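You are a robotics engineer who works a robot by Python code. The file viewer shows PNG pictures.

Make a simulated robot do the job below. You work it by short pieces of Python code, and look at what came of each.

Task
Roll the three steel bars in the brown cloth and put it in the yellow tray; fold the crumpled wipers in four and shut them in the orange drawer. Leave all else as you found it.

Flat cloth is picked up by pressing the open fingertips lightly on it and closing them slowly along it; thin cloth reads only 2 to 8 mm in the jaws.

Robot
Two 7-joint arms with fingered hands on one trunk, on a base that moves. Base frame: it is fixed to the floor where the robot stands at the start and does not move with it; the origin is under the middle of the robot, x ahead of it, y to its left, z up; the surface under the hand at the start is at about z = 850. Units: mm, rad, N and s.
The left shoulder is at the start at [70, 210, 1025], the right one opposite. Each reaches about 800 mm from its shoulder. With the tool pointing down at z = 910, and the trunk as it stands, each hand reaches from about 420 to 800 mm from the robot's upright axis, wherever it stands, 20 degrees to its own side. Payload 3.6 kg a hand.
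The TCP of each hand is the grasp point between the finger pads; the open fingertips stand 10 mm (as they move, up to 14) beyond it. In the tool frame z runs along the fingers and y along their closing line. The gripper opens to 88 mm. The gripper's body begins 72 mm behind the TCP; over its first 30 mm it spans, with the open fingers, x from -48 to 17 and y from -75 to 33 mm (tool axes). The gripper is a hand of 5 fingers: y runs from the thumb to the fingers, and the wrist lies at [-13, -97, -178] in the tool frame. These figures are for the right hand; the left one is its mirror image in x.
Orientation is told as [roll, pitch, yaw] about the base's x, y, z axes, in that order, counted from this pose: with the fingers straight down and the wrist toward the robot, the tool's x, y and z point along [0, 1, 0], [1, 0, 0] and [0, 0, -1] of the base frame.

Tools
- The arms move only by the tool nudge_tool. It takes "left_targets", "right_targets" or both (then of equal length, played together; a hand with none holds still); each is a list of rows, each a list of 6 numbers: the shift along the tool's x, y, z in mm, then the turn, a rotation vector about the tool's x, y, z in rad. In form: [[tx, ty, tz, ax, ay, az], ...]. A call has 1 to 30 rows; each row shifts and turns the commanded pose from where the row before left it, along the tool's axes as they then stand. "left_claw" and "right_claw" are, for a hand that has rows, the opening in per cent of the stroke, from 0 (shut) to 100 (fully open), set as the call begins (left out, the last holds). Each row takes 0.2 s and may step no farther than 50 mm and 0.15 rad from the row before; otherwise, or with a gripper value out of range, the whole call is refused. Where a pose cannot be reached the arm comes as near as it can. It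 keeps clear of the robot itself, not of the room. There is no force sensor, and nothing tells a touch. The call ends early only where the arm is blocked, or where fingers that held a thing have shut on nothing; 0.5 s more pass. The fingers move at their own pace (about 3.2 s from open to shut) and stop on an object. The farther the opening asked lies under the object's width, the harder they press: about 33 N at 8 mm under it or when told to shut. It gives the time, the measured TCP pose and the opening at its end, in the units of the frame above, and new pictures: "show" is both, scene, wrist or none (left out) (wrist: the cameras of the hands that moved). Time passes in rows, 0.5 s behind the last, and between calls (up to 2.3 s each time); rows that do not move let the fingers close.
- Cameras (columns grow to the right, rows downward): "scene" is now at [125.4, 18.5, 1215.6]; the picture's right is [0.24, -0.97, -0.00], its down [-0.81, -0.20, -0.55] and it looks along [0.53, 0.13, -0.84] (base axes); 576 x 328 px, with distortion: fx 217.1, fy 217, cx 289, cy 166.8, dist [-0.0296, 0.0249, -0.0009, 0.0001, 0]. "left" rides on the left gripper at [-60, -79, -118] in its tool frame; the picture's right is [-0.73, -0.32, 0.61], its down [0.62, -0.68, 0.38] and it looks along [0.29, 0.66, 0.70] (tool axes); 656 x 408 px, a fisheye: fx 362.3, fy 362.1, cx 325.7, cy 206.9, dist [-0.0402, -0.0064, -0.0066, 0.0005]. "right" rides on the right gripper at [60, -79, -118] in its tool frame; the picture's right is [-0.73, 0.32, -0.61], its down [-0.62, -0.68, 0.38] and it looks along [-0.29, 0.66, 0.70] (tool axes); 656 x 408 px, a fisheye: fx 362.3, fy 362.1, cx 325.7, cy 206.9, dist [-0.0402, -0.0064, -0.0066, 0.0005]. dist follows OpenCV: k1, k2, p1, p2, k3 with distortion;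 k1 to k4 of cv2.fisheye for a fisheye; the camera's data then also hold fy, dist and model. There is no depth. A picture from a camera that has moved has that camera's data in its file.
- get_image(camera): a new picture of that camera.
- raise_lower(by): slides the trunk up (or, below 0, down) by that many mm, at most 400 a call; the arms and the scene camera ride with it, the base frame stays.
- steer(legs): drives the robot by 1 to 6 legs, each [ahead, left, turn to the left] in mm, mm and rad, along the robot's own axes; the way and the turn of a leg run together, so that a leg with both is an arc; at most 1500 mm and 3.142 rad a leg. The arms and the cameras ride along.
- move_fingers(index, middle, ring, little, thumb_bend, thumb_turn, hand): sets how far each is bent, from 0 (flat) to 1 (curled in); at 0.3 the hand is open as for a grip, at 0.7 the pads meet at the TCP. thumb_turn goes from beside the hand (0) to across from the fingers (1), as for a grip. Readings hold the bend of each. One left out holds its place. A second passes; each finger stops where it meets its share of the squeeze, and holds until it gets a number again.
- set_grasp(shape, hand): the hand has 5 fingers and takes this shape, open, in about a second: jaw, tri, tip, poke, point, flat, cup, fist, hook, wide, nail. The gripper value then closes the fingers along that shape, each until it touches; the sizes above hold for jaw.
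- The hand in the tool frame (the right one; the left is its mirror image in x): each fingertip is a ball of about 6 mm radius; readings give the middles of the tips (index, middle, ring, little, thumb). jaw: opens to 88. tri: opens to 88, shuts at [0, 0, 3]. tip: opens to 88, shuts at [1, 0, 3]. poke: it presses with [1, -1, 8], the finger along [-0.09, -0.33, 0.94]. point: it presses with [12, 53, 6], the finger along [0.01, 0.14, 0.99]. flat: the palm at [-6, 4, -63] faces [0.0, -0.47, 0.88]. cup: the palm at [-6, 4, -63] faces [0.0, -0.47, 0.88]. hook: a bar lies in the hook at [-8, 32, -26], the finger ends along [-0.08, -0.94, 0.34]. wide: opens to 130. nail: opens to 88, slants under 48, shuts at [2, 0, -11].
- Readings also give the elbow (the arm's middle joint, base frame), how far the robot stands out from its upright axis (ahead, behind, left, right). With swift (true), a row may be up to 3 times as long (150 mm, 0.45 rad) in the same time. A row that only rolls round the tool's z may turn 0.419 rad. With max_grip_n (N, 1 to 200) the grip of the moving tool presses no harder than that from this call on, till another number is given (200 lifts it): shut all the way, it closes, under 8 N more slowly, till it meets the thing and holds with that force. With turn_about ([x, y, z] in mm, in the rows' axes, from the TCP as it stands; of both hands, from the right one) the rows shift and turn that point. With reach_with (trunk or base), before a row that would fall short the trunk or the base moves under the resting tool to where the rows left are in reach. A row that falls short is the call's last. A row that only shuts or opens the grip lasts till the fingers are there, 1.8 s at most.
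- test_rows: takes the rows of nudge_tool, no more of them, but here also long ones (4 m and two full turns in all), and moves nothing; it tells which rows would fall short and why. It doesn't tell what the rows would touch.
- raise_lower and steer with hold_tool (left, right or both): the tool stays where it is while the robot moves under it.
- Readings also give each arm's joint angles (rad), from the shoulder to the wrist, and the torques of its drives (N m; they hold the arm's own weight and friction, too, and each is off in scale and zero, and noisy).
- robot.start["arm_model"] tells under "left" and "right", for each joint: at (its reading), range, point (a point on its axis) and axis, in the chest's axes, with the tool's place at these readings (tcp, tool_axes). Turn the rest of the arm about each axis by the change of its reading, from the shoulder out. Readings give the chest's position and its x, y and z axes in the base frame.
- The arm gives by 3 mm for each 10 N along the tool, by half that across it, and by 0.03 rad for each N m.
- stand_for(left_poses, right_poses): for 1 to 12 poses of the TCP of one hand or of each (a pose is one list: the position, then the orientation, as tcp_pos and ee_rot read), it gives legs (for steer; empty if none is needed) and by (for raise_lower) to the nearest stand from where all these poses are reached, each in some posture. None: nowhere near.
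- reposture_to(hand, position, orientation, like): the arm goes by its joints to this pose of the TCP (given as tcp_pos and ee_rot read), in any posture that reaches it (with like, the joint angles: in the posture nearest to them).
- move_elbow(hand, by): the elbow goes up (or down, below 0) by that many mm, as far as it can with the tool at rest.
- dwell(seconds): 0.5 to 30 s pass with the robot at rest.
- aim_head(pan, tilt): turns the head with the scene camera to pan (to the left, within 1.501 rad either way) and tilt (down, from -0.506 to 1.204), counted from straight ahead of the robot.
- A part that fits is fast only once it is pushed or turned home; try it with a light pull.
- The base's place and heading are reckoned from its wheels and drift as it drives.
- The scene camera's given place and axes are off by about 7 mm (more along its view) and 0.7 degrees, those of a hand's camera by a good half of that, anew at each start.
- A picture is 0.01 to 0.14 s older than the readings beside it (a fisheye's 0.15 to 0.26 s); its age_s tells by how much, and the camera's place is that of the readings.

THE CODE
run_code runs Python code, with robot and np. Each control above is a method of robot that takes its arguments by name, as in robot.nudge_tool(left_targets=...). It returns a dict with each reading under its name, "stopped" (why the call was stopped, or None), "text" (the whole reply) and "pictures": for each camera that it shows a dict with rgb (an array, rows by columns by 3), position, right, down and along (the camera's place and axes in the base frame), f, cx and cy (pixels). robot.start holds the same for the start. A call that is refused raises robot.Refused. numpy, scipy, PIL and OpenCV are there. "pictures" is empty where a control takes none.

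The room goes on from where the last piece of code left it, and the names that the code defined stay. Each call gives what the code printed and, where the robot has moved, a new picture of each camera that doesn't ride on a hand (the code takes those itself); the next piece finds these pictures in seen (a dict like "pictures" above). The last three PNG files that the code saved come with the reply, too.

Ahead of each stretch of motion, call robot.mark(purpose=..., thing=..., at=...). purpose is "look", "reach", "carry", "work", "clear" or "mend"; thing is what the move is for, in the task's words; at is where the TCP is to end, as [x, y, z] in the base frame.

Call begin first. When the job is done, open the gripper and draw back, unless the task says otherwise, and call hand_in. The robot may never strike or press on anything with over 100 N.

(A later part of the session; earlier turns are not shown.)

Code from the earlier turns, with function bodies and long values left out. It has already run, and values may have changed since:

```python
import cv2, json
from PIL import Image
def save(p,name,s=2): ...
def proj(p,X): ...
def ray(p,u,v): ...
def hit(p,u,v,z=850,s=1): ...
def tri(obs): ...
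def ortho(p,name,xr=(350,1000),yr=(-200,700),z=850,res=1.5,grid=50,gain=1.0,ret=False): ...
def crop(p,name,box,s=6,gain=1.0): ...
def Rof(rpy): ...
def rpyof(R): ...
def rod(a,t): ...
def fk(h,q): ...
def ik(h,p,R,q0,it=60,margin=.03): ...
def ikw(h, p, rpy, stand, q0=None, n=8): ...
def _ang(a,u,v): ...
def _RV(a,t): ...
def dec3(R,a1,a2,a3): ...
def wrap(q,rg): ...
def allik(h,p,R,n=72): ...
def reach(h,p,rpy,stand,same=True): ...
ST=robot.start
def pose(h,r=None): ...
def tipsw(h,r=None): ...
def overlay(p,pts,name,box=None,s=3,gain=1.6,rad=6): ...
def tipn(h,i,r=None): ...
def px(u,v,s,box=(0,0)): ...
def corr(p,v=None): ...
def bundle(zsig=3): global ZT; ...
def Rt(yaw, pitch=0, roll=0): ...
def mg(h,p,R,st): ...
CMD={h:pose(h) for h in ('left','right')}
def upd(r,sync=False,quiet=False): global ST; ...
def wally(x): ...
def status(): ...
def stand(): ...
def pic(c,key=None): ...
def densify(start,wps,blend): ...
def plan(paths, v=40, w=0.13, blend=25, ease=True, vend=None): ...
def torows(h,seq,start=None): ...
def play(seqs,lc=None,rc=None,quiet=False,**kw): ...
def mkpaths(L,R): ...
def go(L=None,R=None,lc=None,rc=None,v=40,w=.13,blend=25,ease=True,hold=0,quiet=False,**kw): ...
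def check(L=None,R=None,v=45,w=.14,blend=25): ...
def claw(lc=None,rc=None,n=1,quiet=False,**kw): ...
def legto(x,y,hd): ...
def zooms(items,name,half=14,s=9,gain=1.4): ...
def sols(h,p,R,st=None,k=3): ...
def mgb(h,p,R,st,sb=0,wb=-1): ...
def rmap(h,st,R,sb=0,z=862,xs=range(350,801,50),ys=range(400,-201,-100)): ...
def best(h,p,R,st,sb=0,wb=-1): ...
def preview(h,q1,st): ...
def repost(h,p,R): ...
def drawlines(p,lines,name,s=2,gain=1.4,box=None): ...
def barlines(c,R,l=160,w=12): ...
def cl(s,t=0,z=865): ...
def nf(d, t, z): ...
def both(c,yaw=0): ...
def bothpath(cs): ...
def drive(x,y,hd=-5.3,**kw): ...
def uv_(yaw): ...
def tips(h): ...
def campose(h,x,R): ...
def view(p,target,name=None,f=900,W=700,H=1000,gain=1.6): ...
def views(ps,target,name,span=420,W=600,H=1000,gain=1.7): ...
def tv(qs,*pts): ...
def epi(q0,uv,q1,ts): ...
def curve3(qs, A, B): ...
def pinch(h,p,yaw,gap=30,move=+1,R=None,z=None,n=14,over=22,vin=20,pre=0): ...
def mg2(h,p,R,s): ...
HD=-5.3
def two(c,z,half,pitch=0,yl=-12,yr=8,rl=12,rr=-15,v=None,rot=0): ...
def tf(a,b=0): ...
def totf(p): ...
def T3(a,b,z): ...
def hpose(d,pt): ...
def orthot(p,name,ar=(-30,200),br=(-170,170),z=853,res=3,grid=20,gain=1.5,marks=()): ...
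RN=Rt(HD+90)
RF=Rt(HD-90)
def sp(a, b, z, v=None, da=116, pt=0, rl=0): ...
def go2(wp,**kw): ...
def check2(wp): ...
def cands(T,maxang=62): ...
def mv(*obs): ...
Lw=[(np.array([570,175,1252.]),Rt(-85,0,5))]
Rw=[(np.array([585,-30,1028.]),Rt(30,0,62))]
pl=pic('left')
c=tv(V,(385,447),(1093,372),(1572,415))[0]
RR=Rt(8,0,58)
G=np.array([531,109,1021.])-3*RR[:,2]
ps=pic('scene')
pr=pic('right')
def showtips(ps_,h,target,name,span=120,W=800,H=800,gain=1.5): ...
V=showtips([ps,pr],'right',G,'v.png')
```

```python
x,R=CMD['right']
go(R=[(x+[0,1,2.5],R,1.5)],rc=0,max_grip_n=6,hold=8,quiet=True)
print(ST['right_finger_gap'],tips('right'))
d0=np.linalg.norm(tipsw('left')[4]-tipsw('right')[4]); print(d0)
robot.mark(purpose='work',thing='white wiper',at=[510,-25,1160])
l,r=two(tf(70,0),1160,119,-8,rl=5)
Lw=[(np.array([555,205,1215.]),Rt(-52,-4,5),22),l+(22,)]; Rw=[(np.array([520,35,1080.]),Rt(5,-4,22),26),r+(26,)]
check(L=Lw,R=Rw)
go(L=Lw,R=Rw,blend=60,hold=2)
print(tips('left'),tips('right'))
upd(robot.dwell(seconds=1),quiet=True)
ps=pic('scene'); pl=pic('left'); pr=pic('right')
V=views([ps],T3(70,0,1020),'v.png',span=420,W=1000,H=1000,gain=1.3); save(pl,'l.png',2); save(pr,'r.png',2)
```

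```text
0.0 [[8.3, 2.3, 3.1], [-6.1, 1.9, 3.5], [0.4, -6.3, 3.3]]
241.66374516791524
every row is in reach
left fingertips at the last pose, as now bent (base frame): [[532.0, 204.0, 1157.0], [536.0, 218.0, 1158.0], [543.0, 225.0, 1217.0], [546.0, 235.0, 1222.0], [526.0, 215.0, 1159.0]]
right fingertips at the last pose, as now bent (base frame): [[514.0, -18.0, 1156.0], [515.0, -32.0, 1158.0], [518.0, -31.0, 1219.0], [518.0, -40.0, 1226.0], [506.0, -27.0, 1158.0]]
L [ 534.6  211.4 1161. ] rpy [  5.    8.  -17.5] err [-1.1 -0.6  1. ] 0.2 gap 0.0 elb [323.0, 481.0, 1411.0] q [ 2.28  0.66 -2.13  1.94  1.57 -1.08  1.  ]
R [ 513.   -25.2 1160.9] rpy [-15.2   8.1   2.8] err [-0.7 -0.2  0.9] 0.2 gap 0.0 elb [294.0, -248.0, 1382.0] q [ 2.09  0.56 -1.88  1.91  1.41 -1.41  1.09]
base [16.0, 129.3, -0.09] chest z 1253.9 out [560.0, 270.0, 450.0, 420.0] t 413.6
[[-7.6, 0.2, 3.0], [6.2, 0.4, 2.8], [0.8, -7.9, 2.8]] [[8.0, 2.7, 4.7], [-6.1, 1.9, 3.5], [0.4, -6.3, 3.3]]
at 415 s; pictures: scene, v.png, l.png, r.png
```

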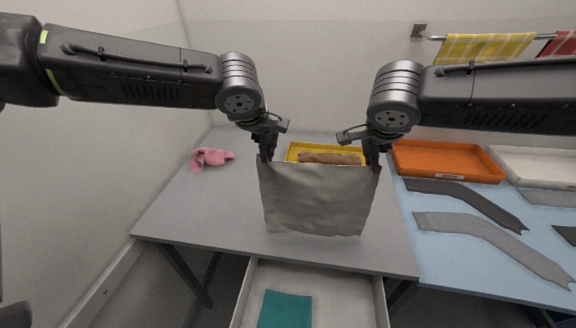

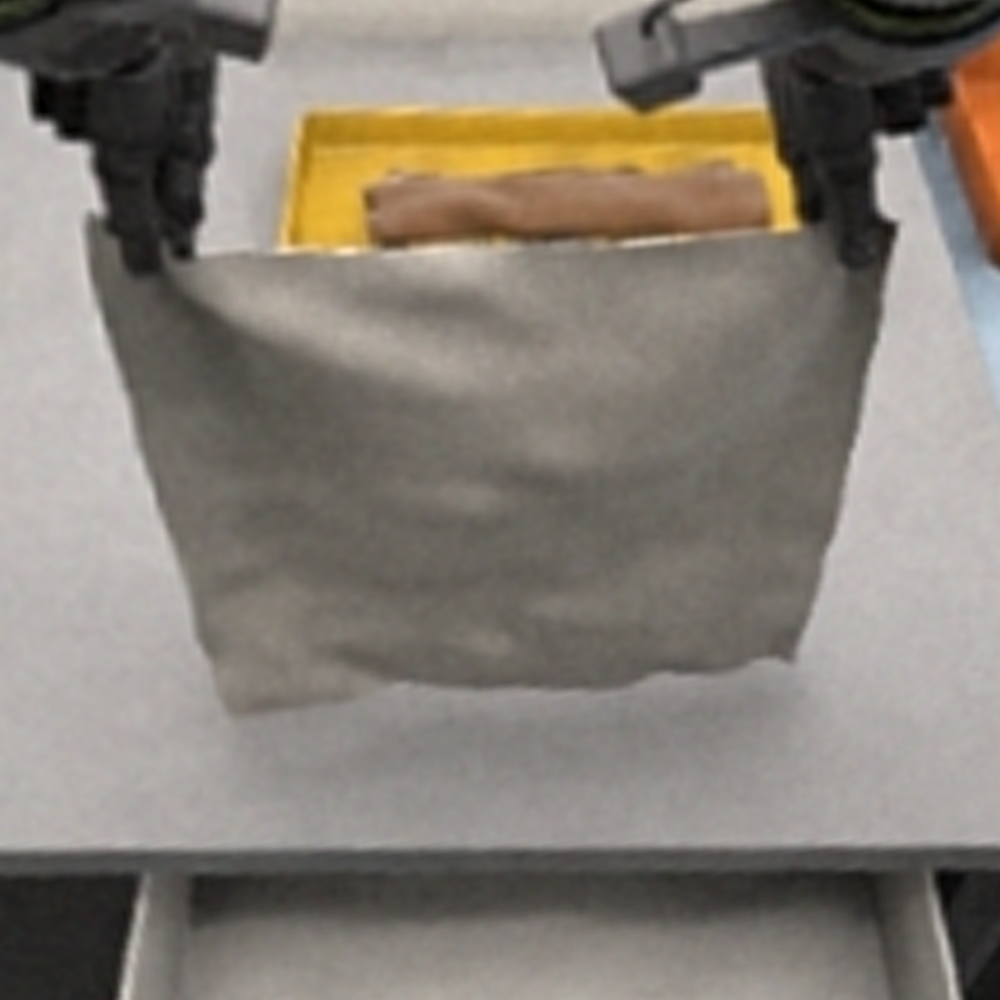

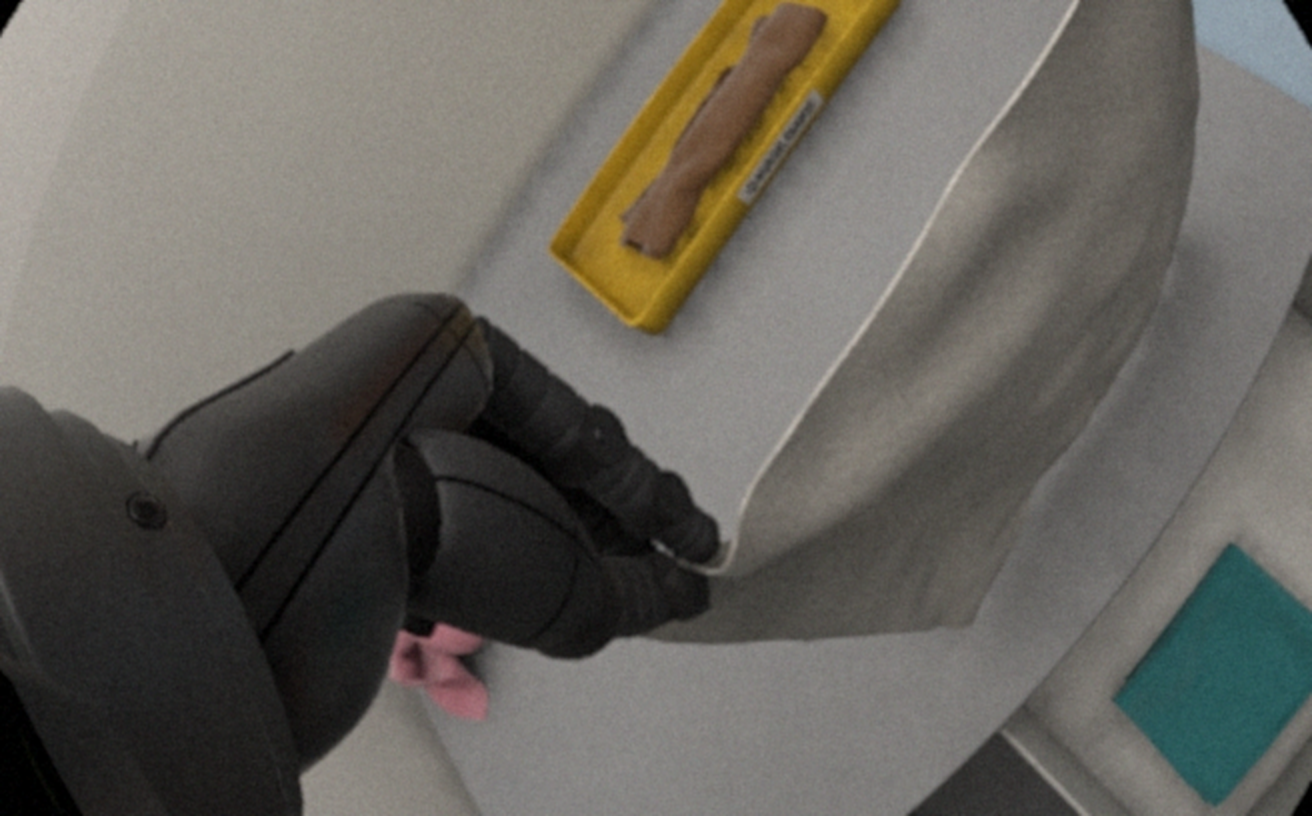

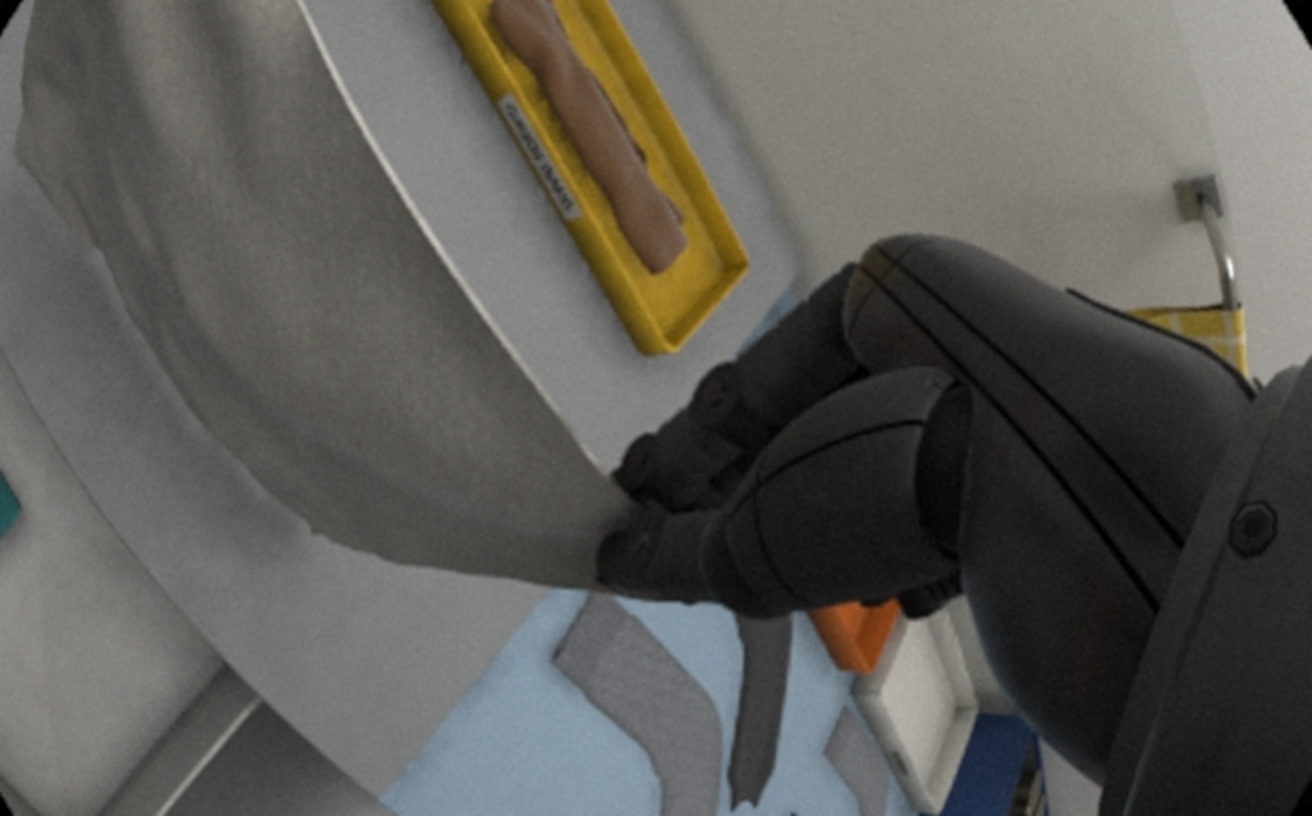

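```python
bl=tri([(V[0],232,717,1),(pl,975,624,2),(pr,18,158,2)]); br=tri([(V[0],795,662,1),(pr,312,535,2),(pl,1172,262,2)])
print(bl,br,np.linalg.norm(bl[0]-br[0]),totf(bl[0]),totf(br[0]))
wp=[two(tf(-35,2),1140,121,-14,rl=5,v=22),two(tf(-38,2),1075,121,-14,rl=5,v=16),two(tf(70,2),1060,122,-6,rl=5,v=18),two(tf(185,2),980,122,0,rl=5,v=18)]
check2(wp)
```

```text
(array([517.5, 225.2, 879. ]), [0.5, 1.6, 1.6]) (array([532.8, -52.9, 846.5]), [13.8, 8.5, 21.1]) 280.410324346305 [ 50.7 130.4] [  91.6 -145.1]
every row is in reach
left fingertips at the last pose, as now bent (base frame): [[647.0, 198.0, 977.0], [652.0, 212.0, 978.0], [651.0, 222.0, 1037.0], [653.0, 231.0, 1042.0], [642.0, 209.0, 978.0]]
right fingertips at the last pose, as now bent (base frame): [[629.0, -31.0, 975.0], [630.0, -44.0, 978.0], [624.0, -44.0, 1039.0], [623.0, -52.0, 1046.0], [621.0, -39.0, 977.0]]
at 415 s; pictures: scene
```

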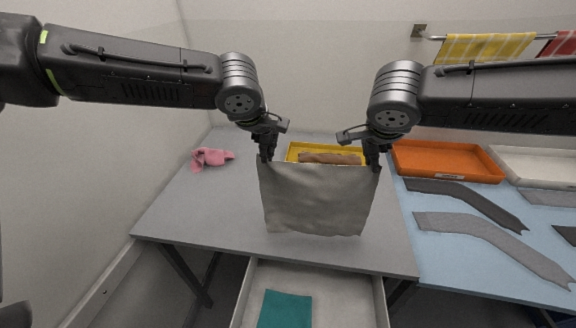

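```python
robot.mark(purpose='work',thing='white wiper',at=T3(220,125,985).round(1).tolist())
wp=[two(tf(-30,2),1145,121,-14,rl=5,v=22),two(tf(-36,2),1085,121,-14,rl=5,v=16),two(tf(80,2),1060,122,-6,rl=5,v=18),two(tf(218,2),985,123,0,rl=5,v=18)]
go2(wp,blend=30,hold=1)
print(tips('left'),tips('right'))
ps=pic('scene'); pl=pic('left'); pr=pic('right')
orthot(ps,'o1.png',ar=(-40,260),br=(-180,180),z=852,gain=1.3); save(pl,'l.png',2); save(pr,'r.png',2)
```

```text
L [682.6 203.1 985.5] rpy [  4.9   0.1 -17.3] err [-1.  -1.2  0.5] 0.1 gap 0.0 elb [397.0, 422.0, 1281.0] q [ 1.72  0.47 -2.11  1.37  1.18 -0.72  0.97]
R [660.5 -41.4 985.8] rpy [-15.1   0.1   2.6] err [-0.4 -0.8  0.8] 0.2 gap 0.0 elb [356.0, -181.0, 1289.0] q [ 1.75  0.3  -2.18  1.33  1.1  -0.91  1.12]
base [16.0, 129.3, -0.09] chest z 1252.9 out [700.0, 270.0, 400.0, 360.0] t 421.0
[[-7.6, 0.2, 3.0], [6.2, 0.4, 2.8], [0.8, -7.9, 2.8]] [[8.0, 2.7, 4.7], [-6.1, 1.9, 3.5], [0.4, -6.3, 3.3]]
at 421 s; pictures: scene, o1.png, l.png, r.png
```

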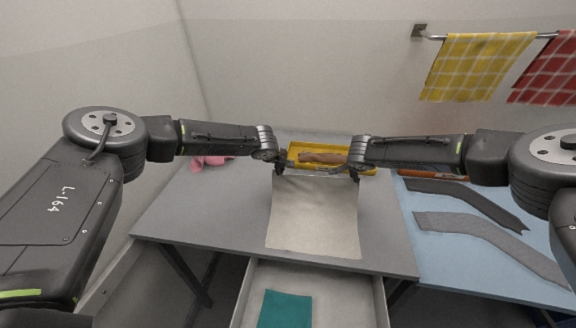

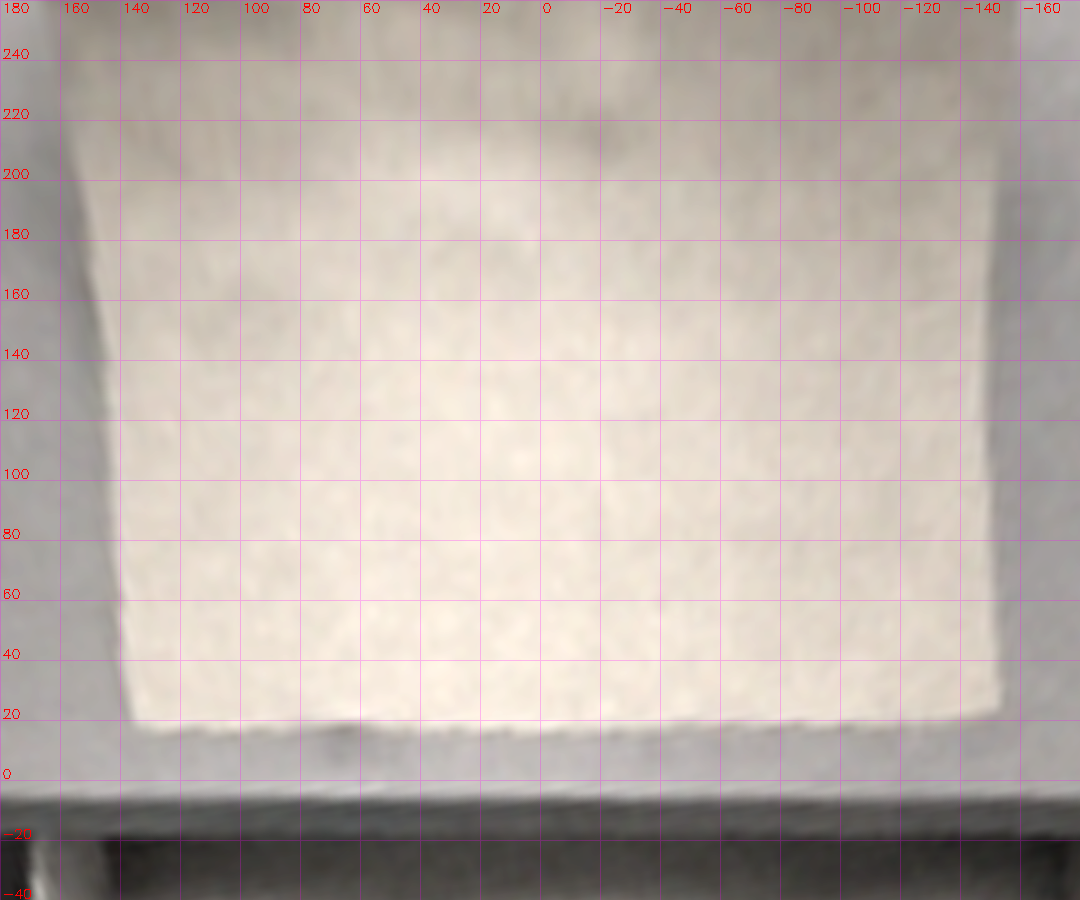

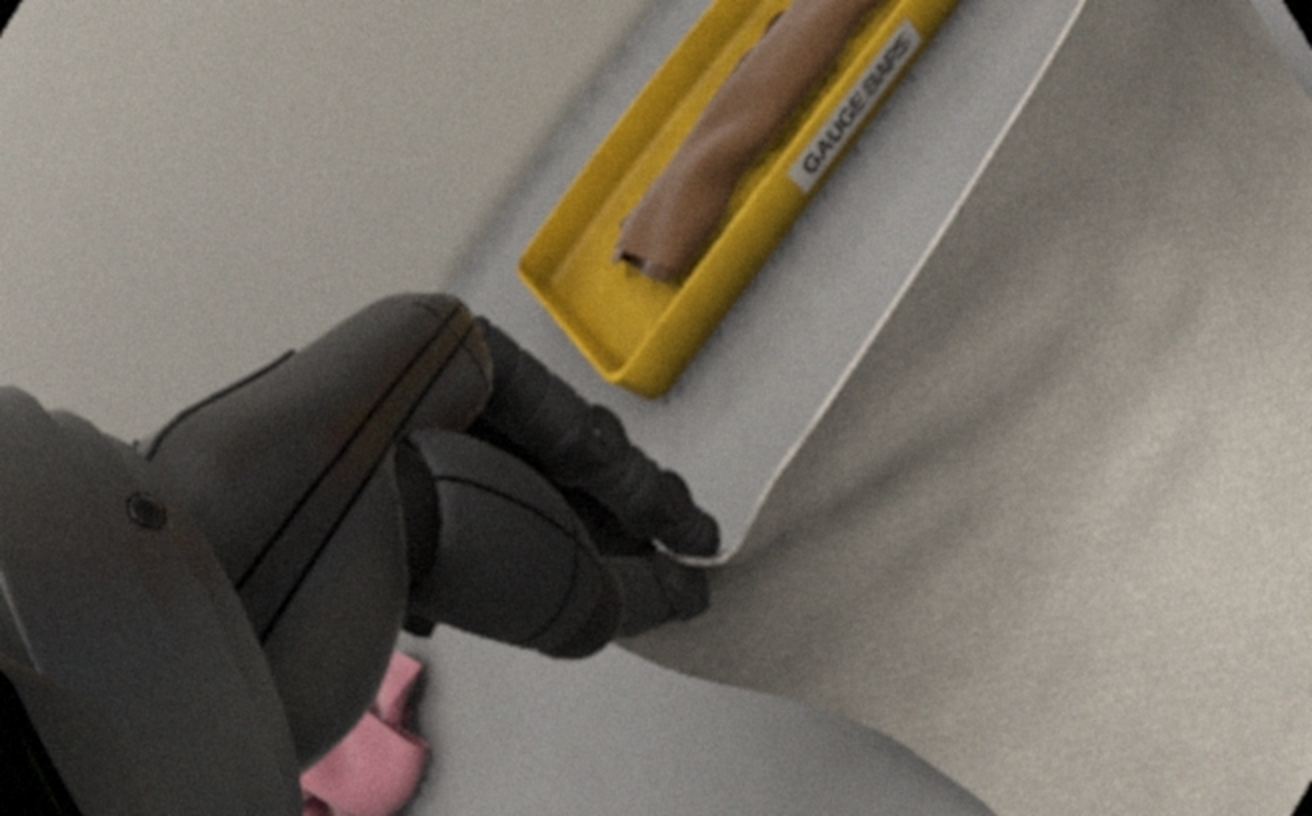

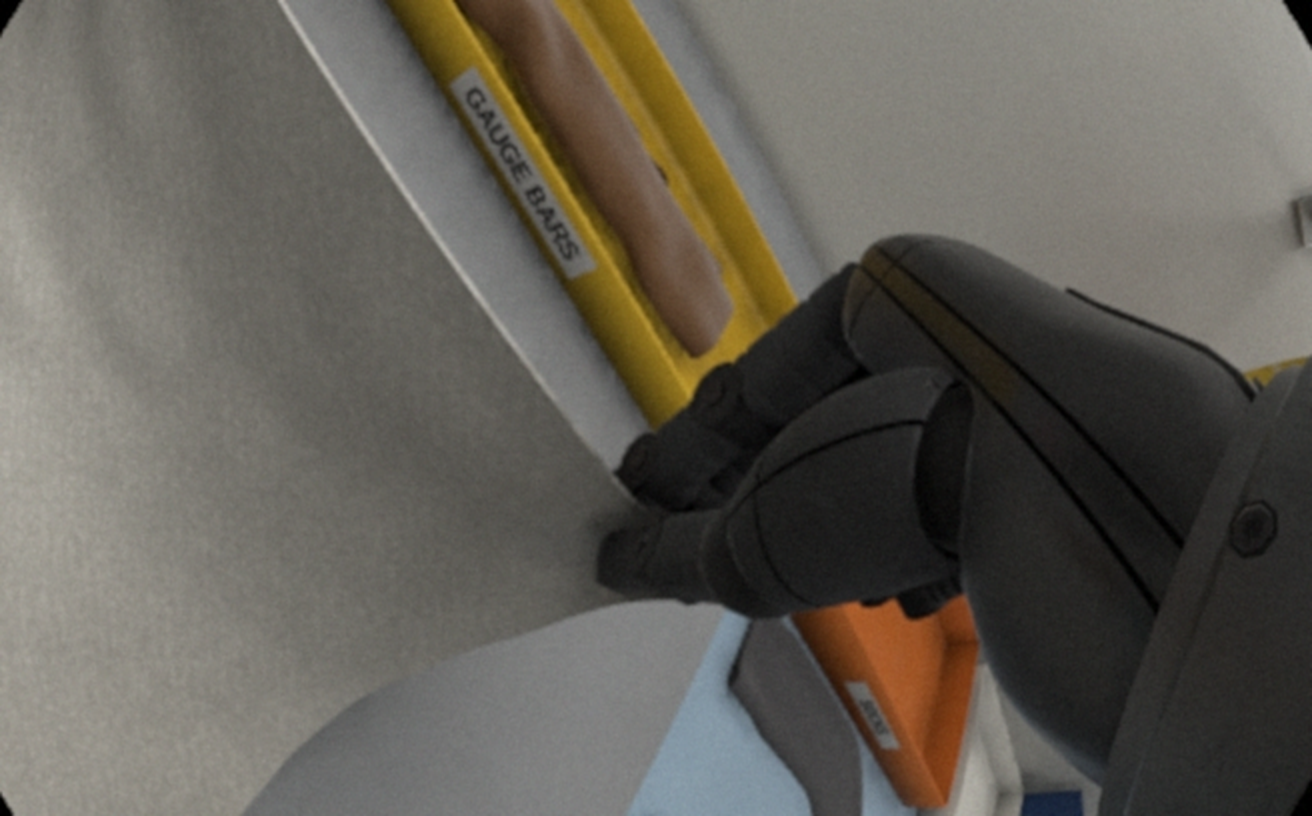

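```python
robot.mark(purpose='work',thing='white wiper',at=T3(42,114,872).round(1).tolist())
wp=[two(tf(150,-2),962,124,6,rl=5,v=16),two(tf(85,-8),922,125,18,rl=5,v=14),two(tf(44,-11),880,126,28,rl=5,v=10,rot=1)]
check2(wp); go2(wp,blend=30,hold=1)
print(tips('left'),tips('right'))
ps=pic('scene'); pl=pic('left'); pr=pic('right')
orthot(ps,'o1.png',ar=(-40,200),br=(-180,180),z=853,gain=1.3); save(pl,'l.png',2); save(pr,'r.png',2)
```

```text
every row is in reach
left fingertips at the last pose, as now bent (base frame): [[506.0, 202.0, 877.0], [510.0, 216.0, 878.0], [482.0, 234.0, 928.0], [482.0, 244.0, 932.0], [501.0, 212.0, 874.0]]
right fingertips at the last pose, as now bent (base frame): [[492.0, -35.0, 876.0], [491.0, -48.0, 880.0], [458.0, -49.0, 931.0], [454.0, -58.0, 936.0], [484.0, -43.0, 874.0]]
L [505.9 209.3 881. ] rpy [  5.1 -27.9 -16.5] err [-1.3 -1.3  1. ] 0.2 gap 0.0 elb [337.0, 503.0, 1148.0] q [ 1.18  0.76 -2.08  2.05 -0.36 -1.26  1.89]
R [488.1 -41.3 880.4] rpy [-15.  -27.8   3.7] err [-0.2 -0.6  0.4] 0.2 gap 0.0 elb [227.0, -282.0, 1079.0] q [ 0.81  0.72 -1.64  2.01 -0.4  -1.4   1.5 ]
base [16.0, 129.3, -0.09] chest z 1253.2 out [510.0, 270.0, 480.0, 450.0] t 425.6
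[[-7.6, 0.2, 3.0], [6.2, 0.4, 2.8], [0.6, -8.4, 2.0]] [[8.0, 2.7, 4.7], [-6.1, 1.9, 3.5], [0.4, -6.3, 3.3]]
at 426 s; pictures: scene, o1.png, l.png, r.png
```

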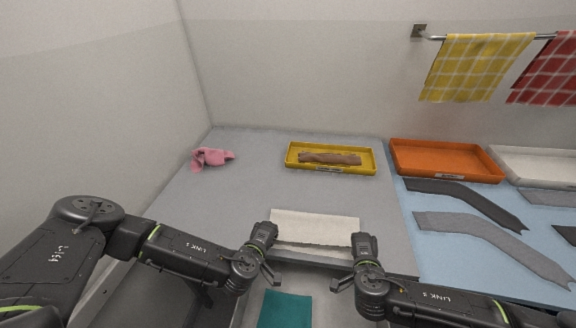

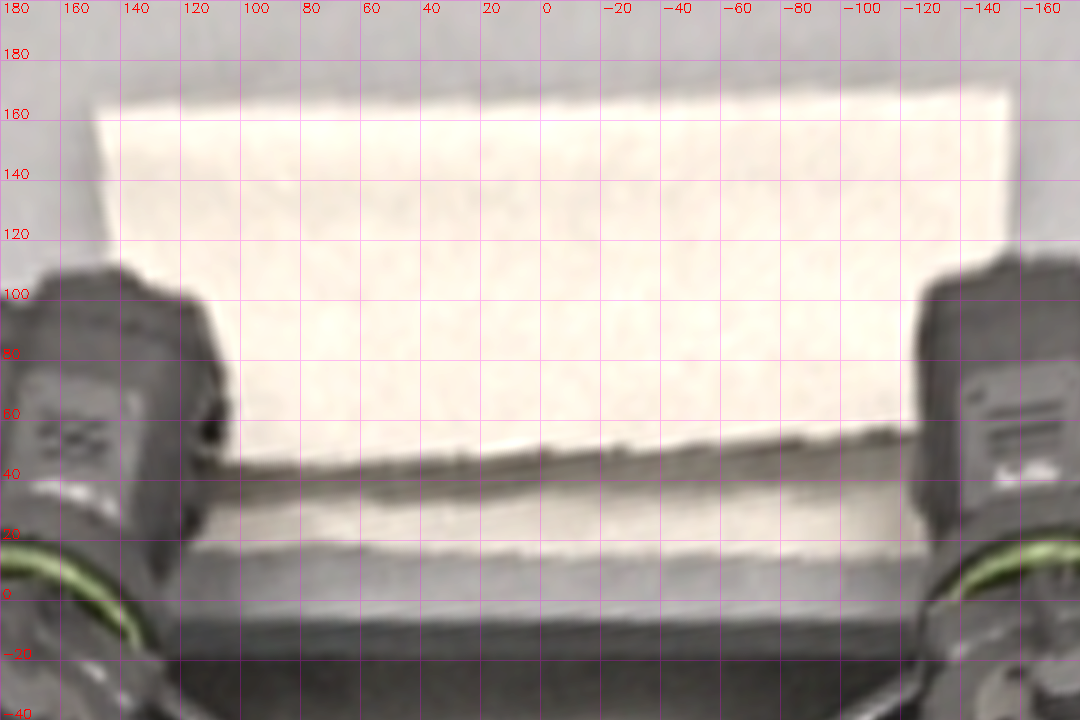

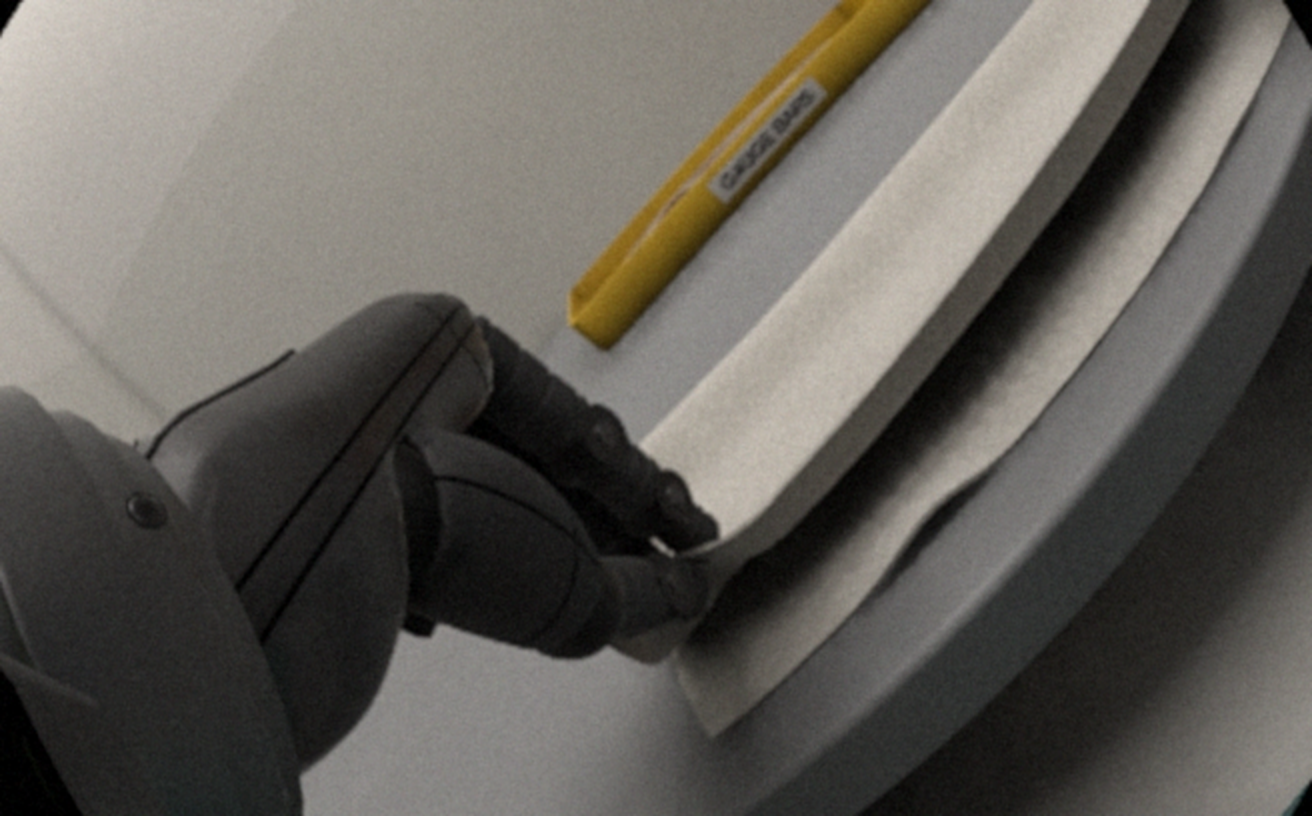

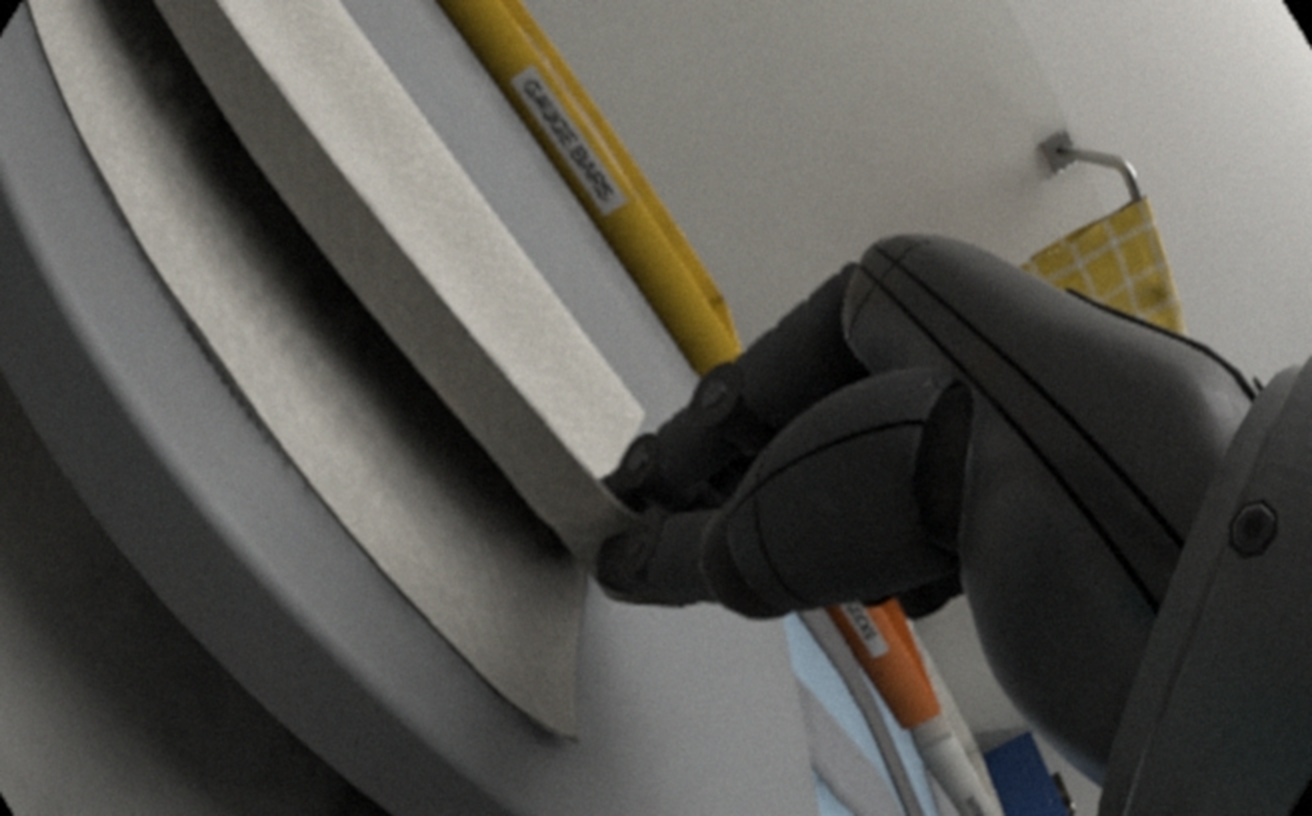

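```python
robot.mark(purpose='clear',thing='white wiper',at=T3(5,120,935).round(1).tolist())
go2([two(tf(40,-11),871,124,31,rl=5,v=5,rot=-.6)],quiet=True)
wp=[two(tf(39.5,-11),872,124,31,rl=5,v=.3,rot=-.6),two(tf(22,-11),884,126,30,rl=5,v=8),two(tf(10,-8),940,125,10,rl=5,v=22)]
go2(wp,lc=32,rc=32,blend=12)
ps=pic('scene'); pl=pic('left'); pr=pic('right')
orthot(ps,'o1.png',ar=(-40,200),br=(-180,180),z=853,gain=1.2); save(pl,'l.png',2); save(pr,'r.png',2)
```

```text
L [475.  215.1 940.2] rpy [  5.1  -9.9 -17.2] err [-0.8 -0.5  0.2] 0.2 gap 32.7 elb [334.0, 526.0, 1192.0] q [ 1.33  0.86 -1.91  2.28  0.24 -1.26  1.54]
R [452.2 -34.7 940.5] rpy [-15.   -9.9   2.6] err [-0.5 -1.3  0.5] 0.2 gap 31.5 elb [77.0, -60.0, 947.0] q [-0.06 -0.06 -0.35  2.24 -0.42 -1.41  0.  ]
base [16.0, 129.3, -0.09] chest z 1253.2 out [500.0, 270.0, 500.0, 270.0] t 430.8
at 431 s; pictures: scene, o1.png, l.png, r.png
```

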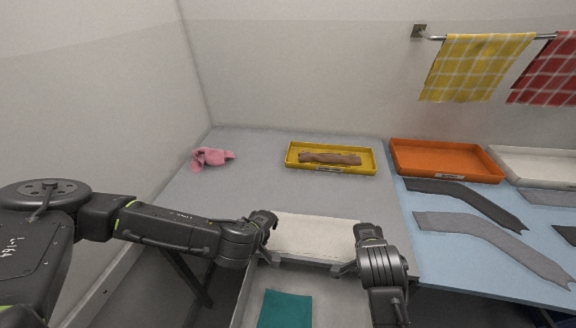

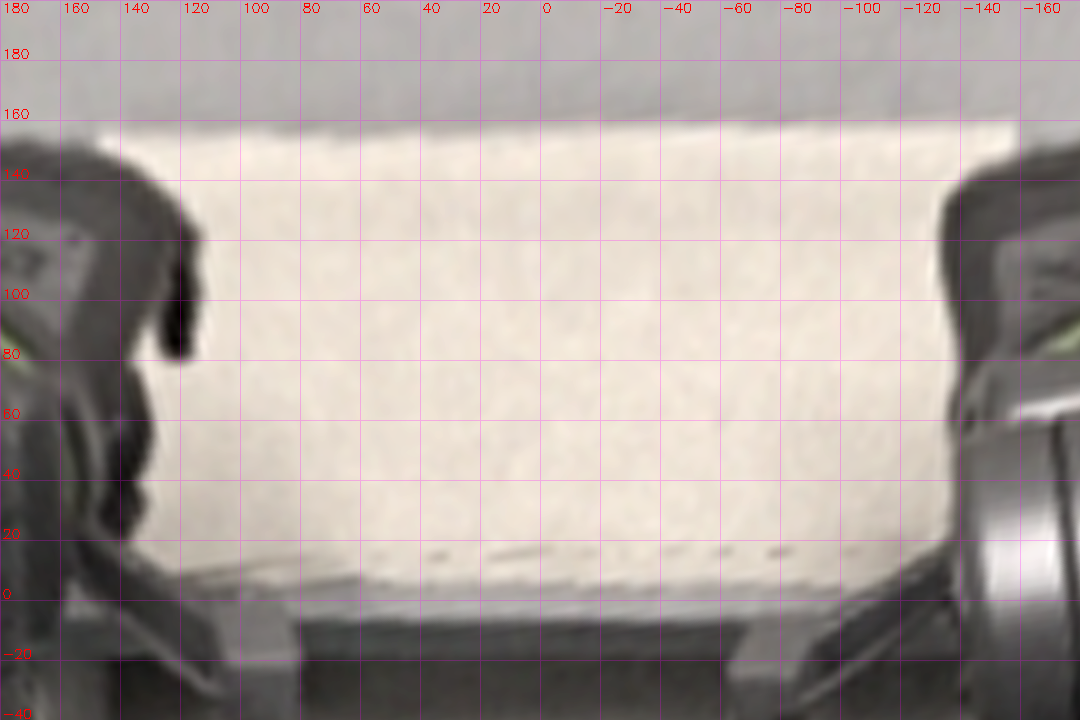

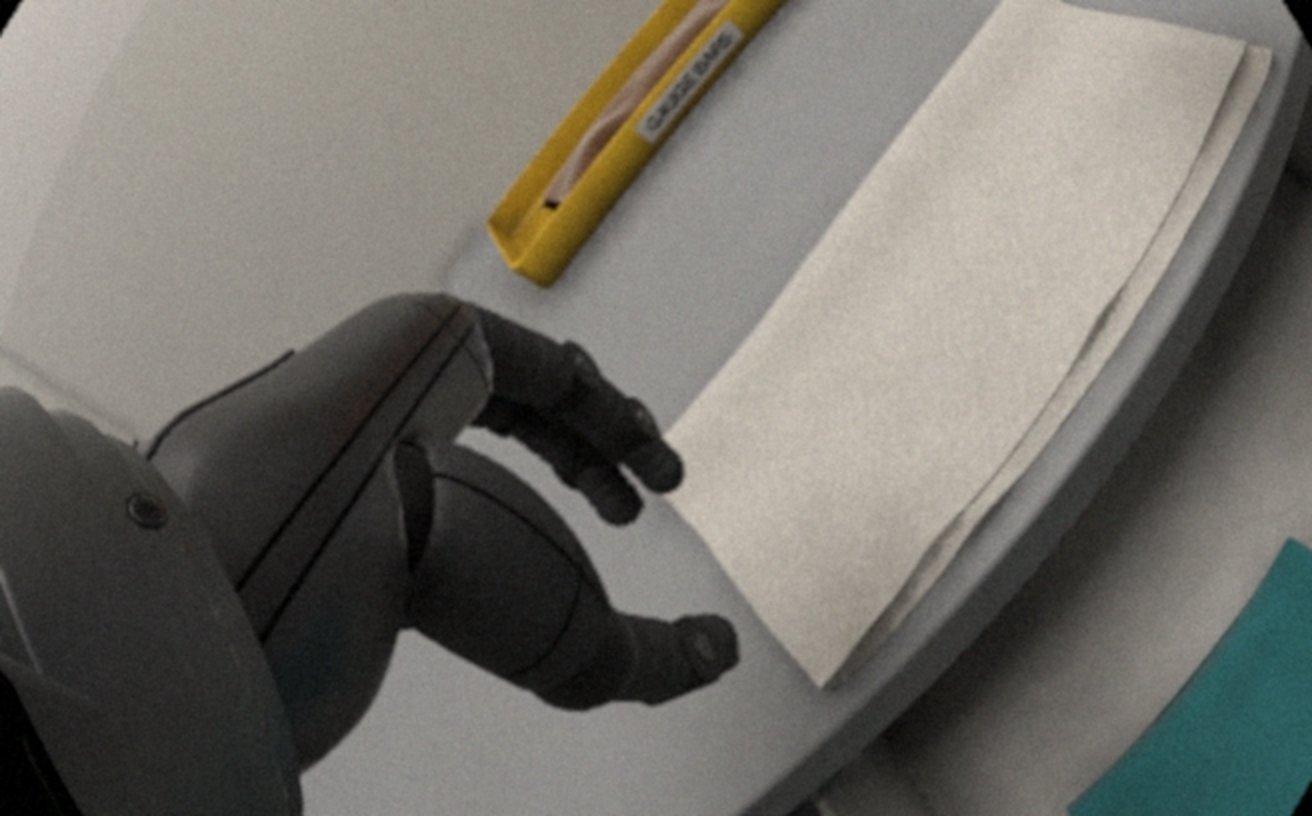

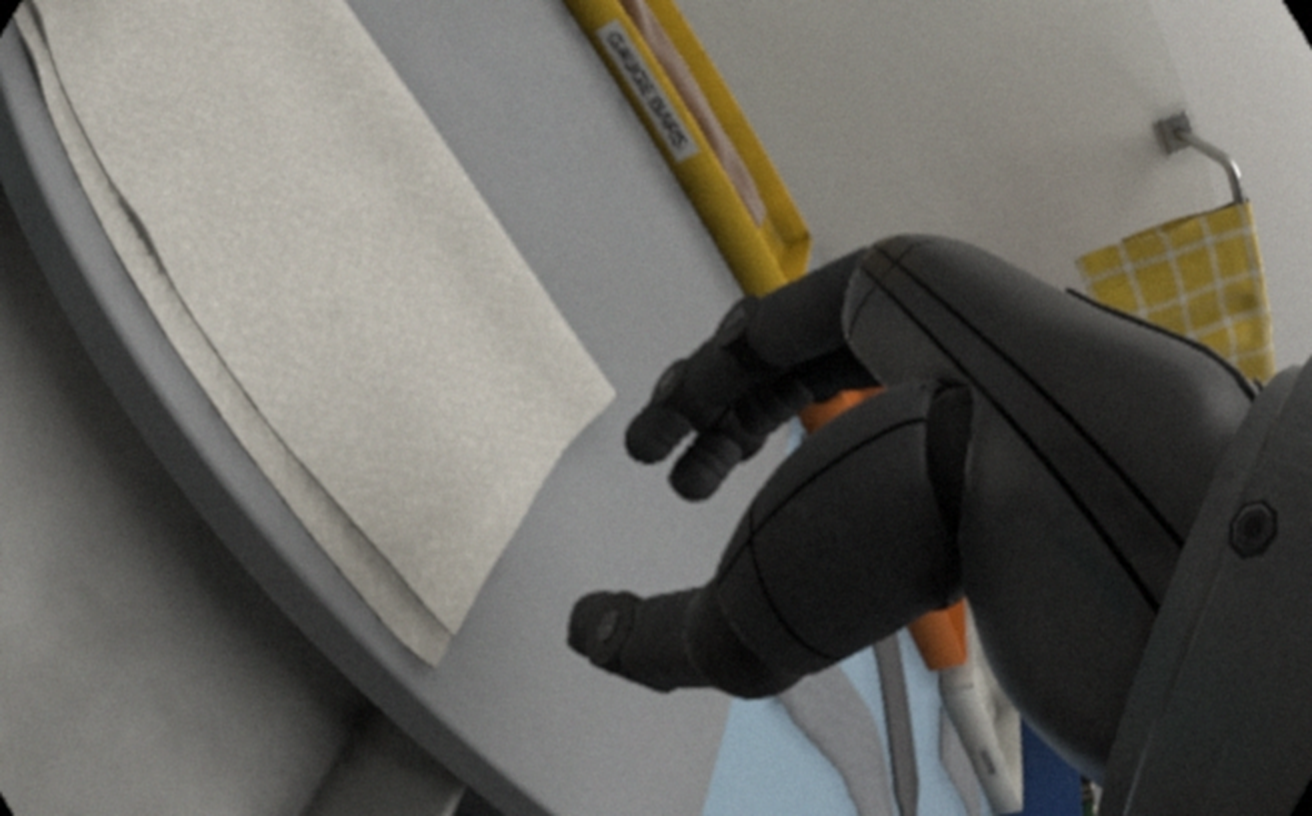

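```python
Lw=[(T3(75,75,950),Rt(HD-50),30),(T3(140,-5,900),RF,25)]; Rw=[(T3(15,-80,945),Rt(HD+50),30),(T3(23,-9,900),RN,25)]
check(L=Lw,R=Rw)
robot.mark(purpose='reach',thing='white wiper',at=T3(23,-9,860).round(1).tolist())
go(L=Lw,R=Rw,lc=50,rc=50,blend=40,max_grip_n=7.5)
ps=pic('scene'); pl=pic('left'); pr=pic('right')
orthot(pl,'o1.png',gain=1.1); orthot(pr,'o2.png',gain=1.3); orthot(ps,'o3.png',br=(-180,180),gain=1.1)
```

```text
right hand would fall short: row 2, 3, 4, 5, 6, 7, 8, 9, 10, 11 (row 2: the arm would meet the robot's body; short by 8.0 mm and 0.122 rad; another posture of the arm reaches the last pose; with reach_with the robot looks for a place from which the rows are in reach)
left fingertips at the last pose, as now bent (base frame): [[584.0, 60.0, 896.0], [598.0, 58.0, 897.0], [615.0, 85.0, 946.0], [625.0, 85.0, 952.0], [595.0, 104.0, 897.0]]
right fingertips at the last pose, as now bent (base frame): [[472.0, 111.0, 896.0], [486.0, 109.0, 897.0], [498.0, 80.0, 947.0], [507.0, 78.0, 952.0], [475.0, 65.0, 897.0]]
SHORT ['left', 'right'] clock: 432.2
left_tcp_pos: [489.1, 204.3, 942.4]
left_ee_rot: [0.08, -0.131, -0.455]
left_finger_gap: 48.8
left_shape: tri
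left_bend: [0.47, 0.47, 0.95, 0.96, 0.48, 1.0]
left_fingertips: [[-6.8, 31.7, 3.7], [7.3, 30.6, 2.5], [20.6, -6.2, -45.8], [30.5, -7.1, -51.0], [-0.2, -30.6, 3.2]]
left_joint angles: [1.398, 0.862, -1.918, 2.208, 0.351, -1.065, 1.386]
left_joint torques: [9.43, 0.28, 5.63, 1.36, -0.37, 0.0, 0.06]
left_elbow: [337.0, 527.0, 1206.0]
right_tcp_pos: [453.8, -25.8, 941.0]
right_ee_rot: [-0.234, -0.138, 0.152]
right_finger_gap: 49.0
right_shape: tri
right_bend: [0.47, 0.47, 0.95, 0.96, 0.48, 1.0]
right_fingertips: [[7.1, 32.5, 4.4], [-6.5, 30.6, 3.1], [-20.8, -6.2, -47.3], [-3
L [489.1 204.3 942.4] rpy [  4.6  -7.5 -26.1] err [-104.8  122.2   42.4] 70.0 gap 48.8 elb [337.0, 527.0, 1206.0] q [ 1.4   0.86 -1.92  2.21  0.35 -1.06  1.39]
R [453.8 -25.8 941. ] rpy [-13.4  -7.9   8.7] err [ -23.3 -114.7   41. ] 78.2 gap 49.0 elb [79.0, -32.0, 950.0] q [-0.06 -0.16 -0.26  2.25 -0.32 -1.41 -0.2 ]
base [16.1, 129.3, -0.09] chest z 1253.2 out [520.0, 270.0, 500.0, 270.0] t 432.2
Traceback (most recent call last):
  File "code162", line 4, in <module>
    go(L=Lw,R=Rw,lc=50,rc=50,blend=40,max_grip_n=7.5)
    ~~^^^^^^^^^^^^^^^^^^^^^^^^^^^^^^^^^^^^^^^^^^^^^^^
  File "code10", line 92, in go
    return play(s,lc,rc,quiet,**kw)
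  File "code10", line 81, in play
    raise RuntimeError('move ended short')
RuntimeError: move ended short
at 432 s; pictures: scene
```

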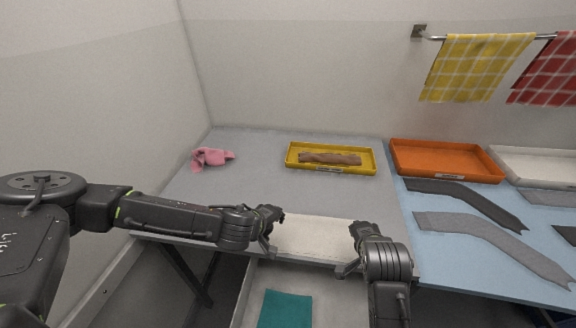

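```python
for h in ('left','right'): CMD[h]=pose(h)
x,R=pose('right'); Q,E,m=reach('right',x,R,stand(),same=False)
ok=(Q[:,1]<np.pi/2)&(Q[:,5]<0)
for q,e,mm in list(zip(Q[ok],E[ok],m[ok]))[::2]: print(np.round(q,2),e.round(),round(float(mm),2))
for name,w in (('low',[(T3(20,-125,905),Rt(HD+12,15,-5),20),(T3(22,-70,900),Rt(HD+55,8),30),(T3(23,-9,900),RN,25)]),('fwd',[(T3(70,-125,925),Rt(HD+12,12,0),20),(T3(55,-70,915),Rt(HD+55,5),30),(T3(23,-9,900),RN,25)]),('roll',[(T3(25,-125,925),Rt(HD+12,12,20),20),(T3(25,-70,915),Rt(HD+55,5,10),30),(T3(23,-9,900),RN,25)])):
    print(name); check(R=w)
```

```text
[ 1.9   0.36 -2.53  2.24  0.42 -1.19  2.07] [ 340. -205. 1325.] 0.03
[ 1.79  0.48 -2.41  2.24  0.4  -1.26  1.91] [ 331. -236. 1294.] 0.16
[ 1.66  0.59 -2.26  2.24  0.38 -1.32  1.76] [ 318. -261. 1260.] 0.09
[ 1.51  0.67 -2.08  2.24  0.34 -1.38  1.6 ] [ 302. -280. 1223.] 0.04
low
every row is in reach
right fingertips at the last pose, as now bent (base frame): [[473.0, 120.0, 896.0], [487.0, 119.0, 897.0], [497.0, 81.0, 947.0], [507.0, 79.0, 952.0], [474.0, 58.0, 897.0]]
fwd
every row is in reach
right fingertips at the last pose, as now bent (base frame): [[473.0, 120.0, 896.0], [487.0, 119.0, 897.0], [497.0, 81.0, 947.0], [507.0, 79.0, 952.0], [474.0, 58.0, 897.0]]
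roll
every row is in reach
right fingertips at the last pose, as now bent (base frame): [[473.0, 120.0, 896.0], [487.0, 119.0, 897.0], [497.0, 81.0, 947.0], [507.0, 79.0, 952.0], [474.0, 58.0, 897.0]]
at 432 s; pictures: scene
```

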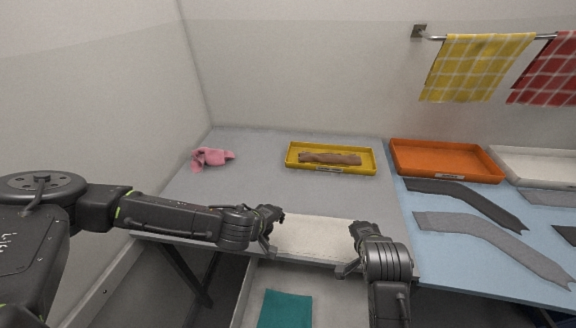

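```python
Rw=[(T3(30,-122,910),Rt(HD+14,14,0),20),(T3(28,-70,903),Rt(HD+55,7),30),(T3(23,-9,900),RN,25)]
Lw=[(T3(55,85,945),Rt(HD-35,4,2),30),(T3(105,35,930),Rt(HD-68),30),(T3(140,-5,900),RF,25)]
def ok(L=None,R=None,v=45,w=.14,blend=25):
    s=plan(mkpaths(L,R),v,w,blend,False); a={}
    for h in s:
        q=s[h]; st=int(np.ceil(len(q)/30)); q=q[::-1][::st][::-1]; a[h+'_targets']=torows(h,q)
    t=robot.test_rows(**a)['text']
    if not t.startswith('every row'): print(t[:600]); raise RuntimeError('not in reach')
ok(L=Lw,R=Rw,blend=30)
robot.mark(purpose='reach',thing='white wiper',at=T3(23,-9,860).round(1).tolist())
go(L=Lw,R=Rw,blend=30,max_grip_n=7.5)
ps=pic('scene'); pl=pic('left'); pr=pic('right')
orthot(pl,'o1.png',gain=1.1); orthot(pr,'o2.png',gain=1.3); orthot(ps,'o3.png',br=(-180,180),gain=1.1)
```

```text
L [594.2  80.2 900. ] rpy [ -0.1   0.  -95.4] err [ 0.3 -1.9  0. ] 0.2 gap 48.8 elb [400.0, 354.0, 1172.0] q [ 1.32  0.25 -1.72  0.93  2.11 -0.9  -1.17]
R [476.8  88.1 900.6] rpy [-0.1  0.  84.7] err [-0.3 -0.8  0.6] 0.1 gap 49.0 elb [265.0, -210.0, 1054.0] q [ 0.76  0.43 -1.    1.63  1.24 -1.21 -0.69]
base [16.0, 129.3, -0.09] chest z 1253.2 out [650.0, 270.0, 330.0, 390.0] t 435.8
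at 436 s; pictures: scene, o1.png, o2.png, o3.png
```

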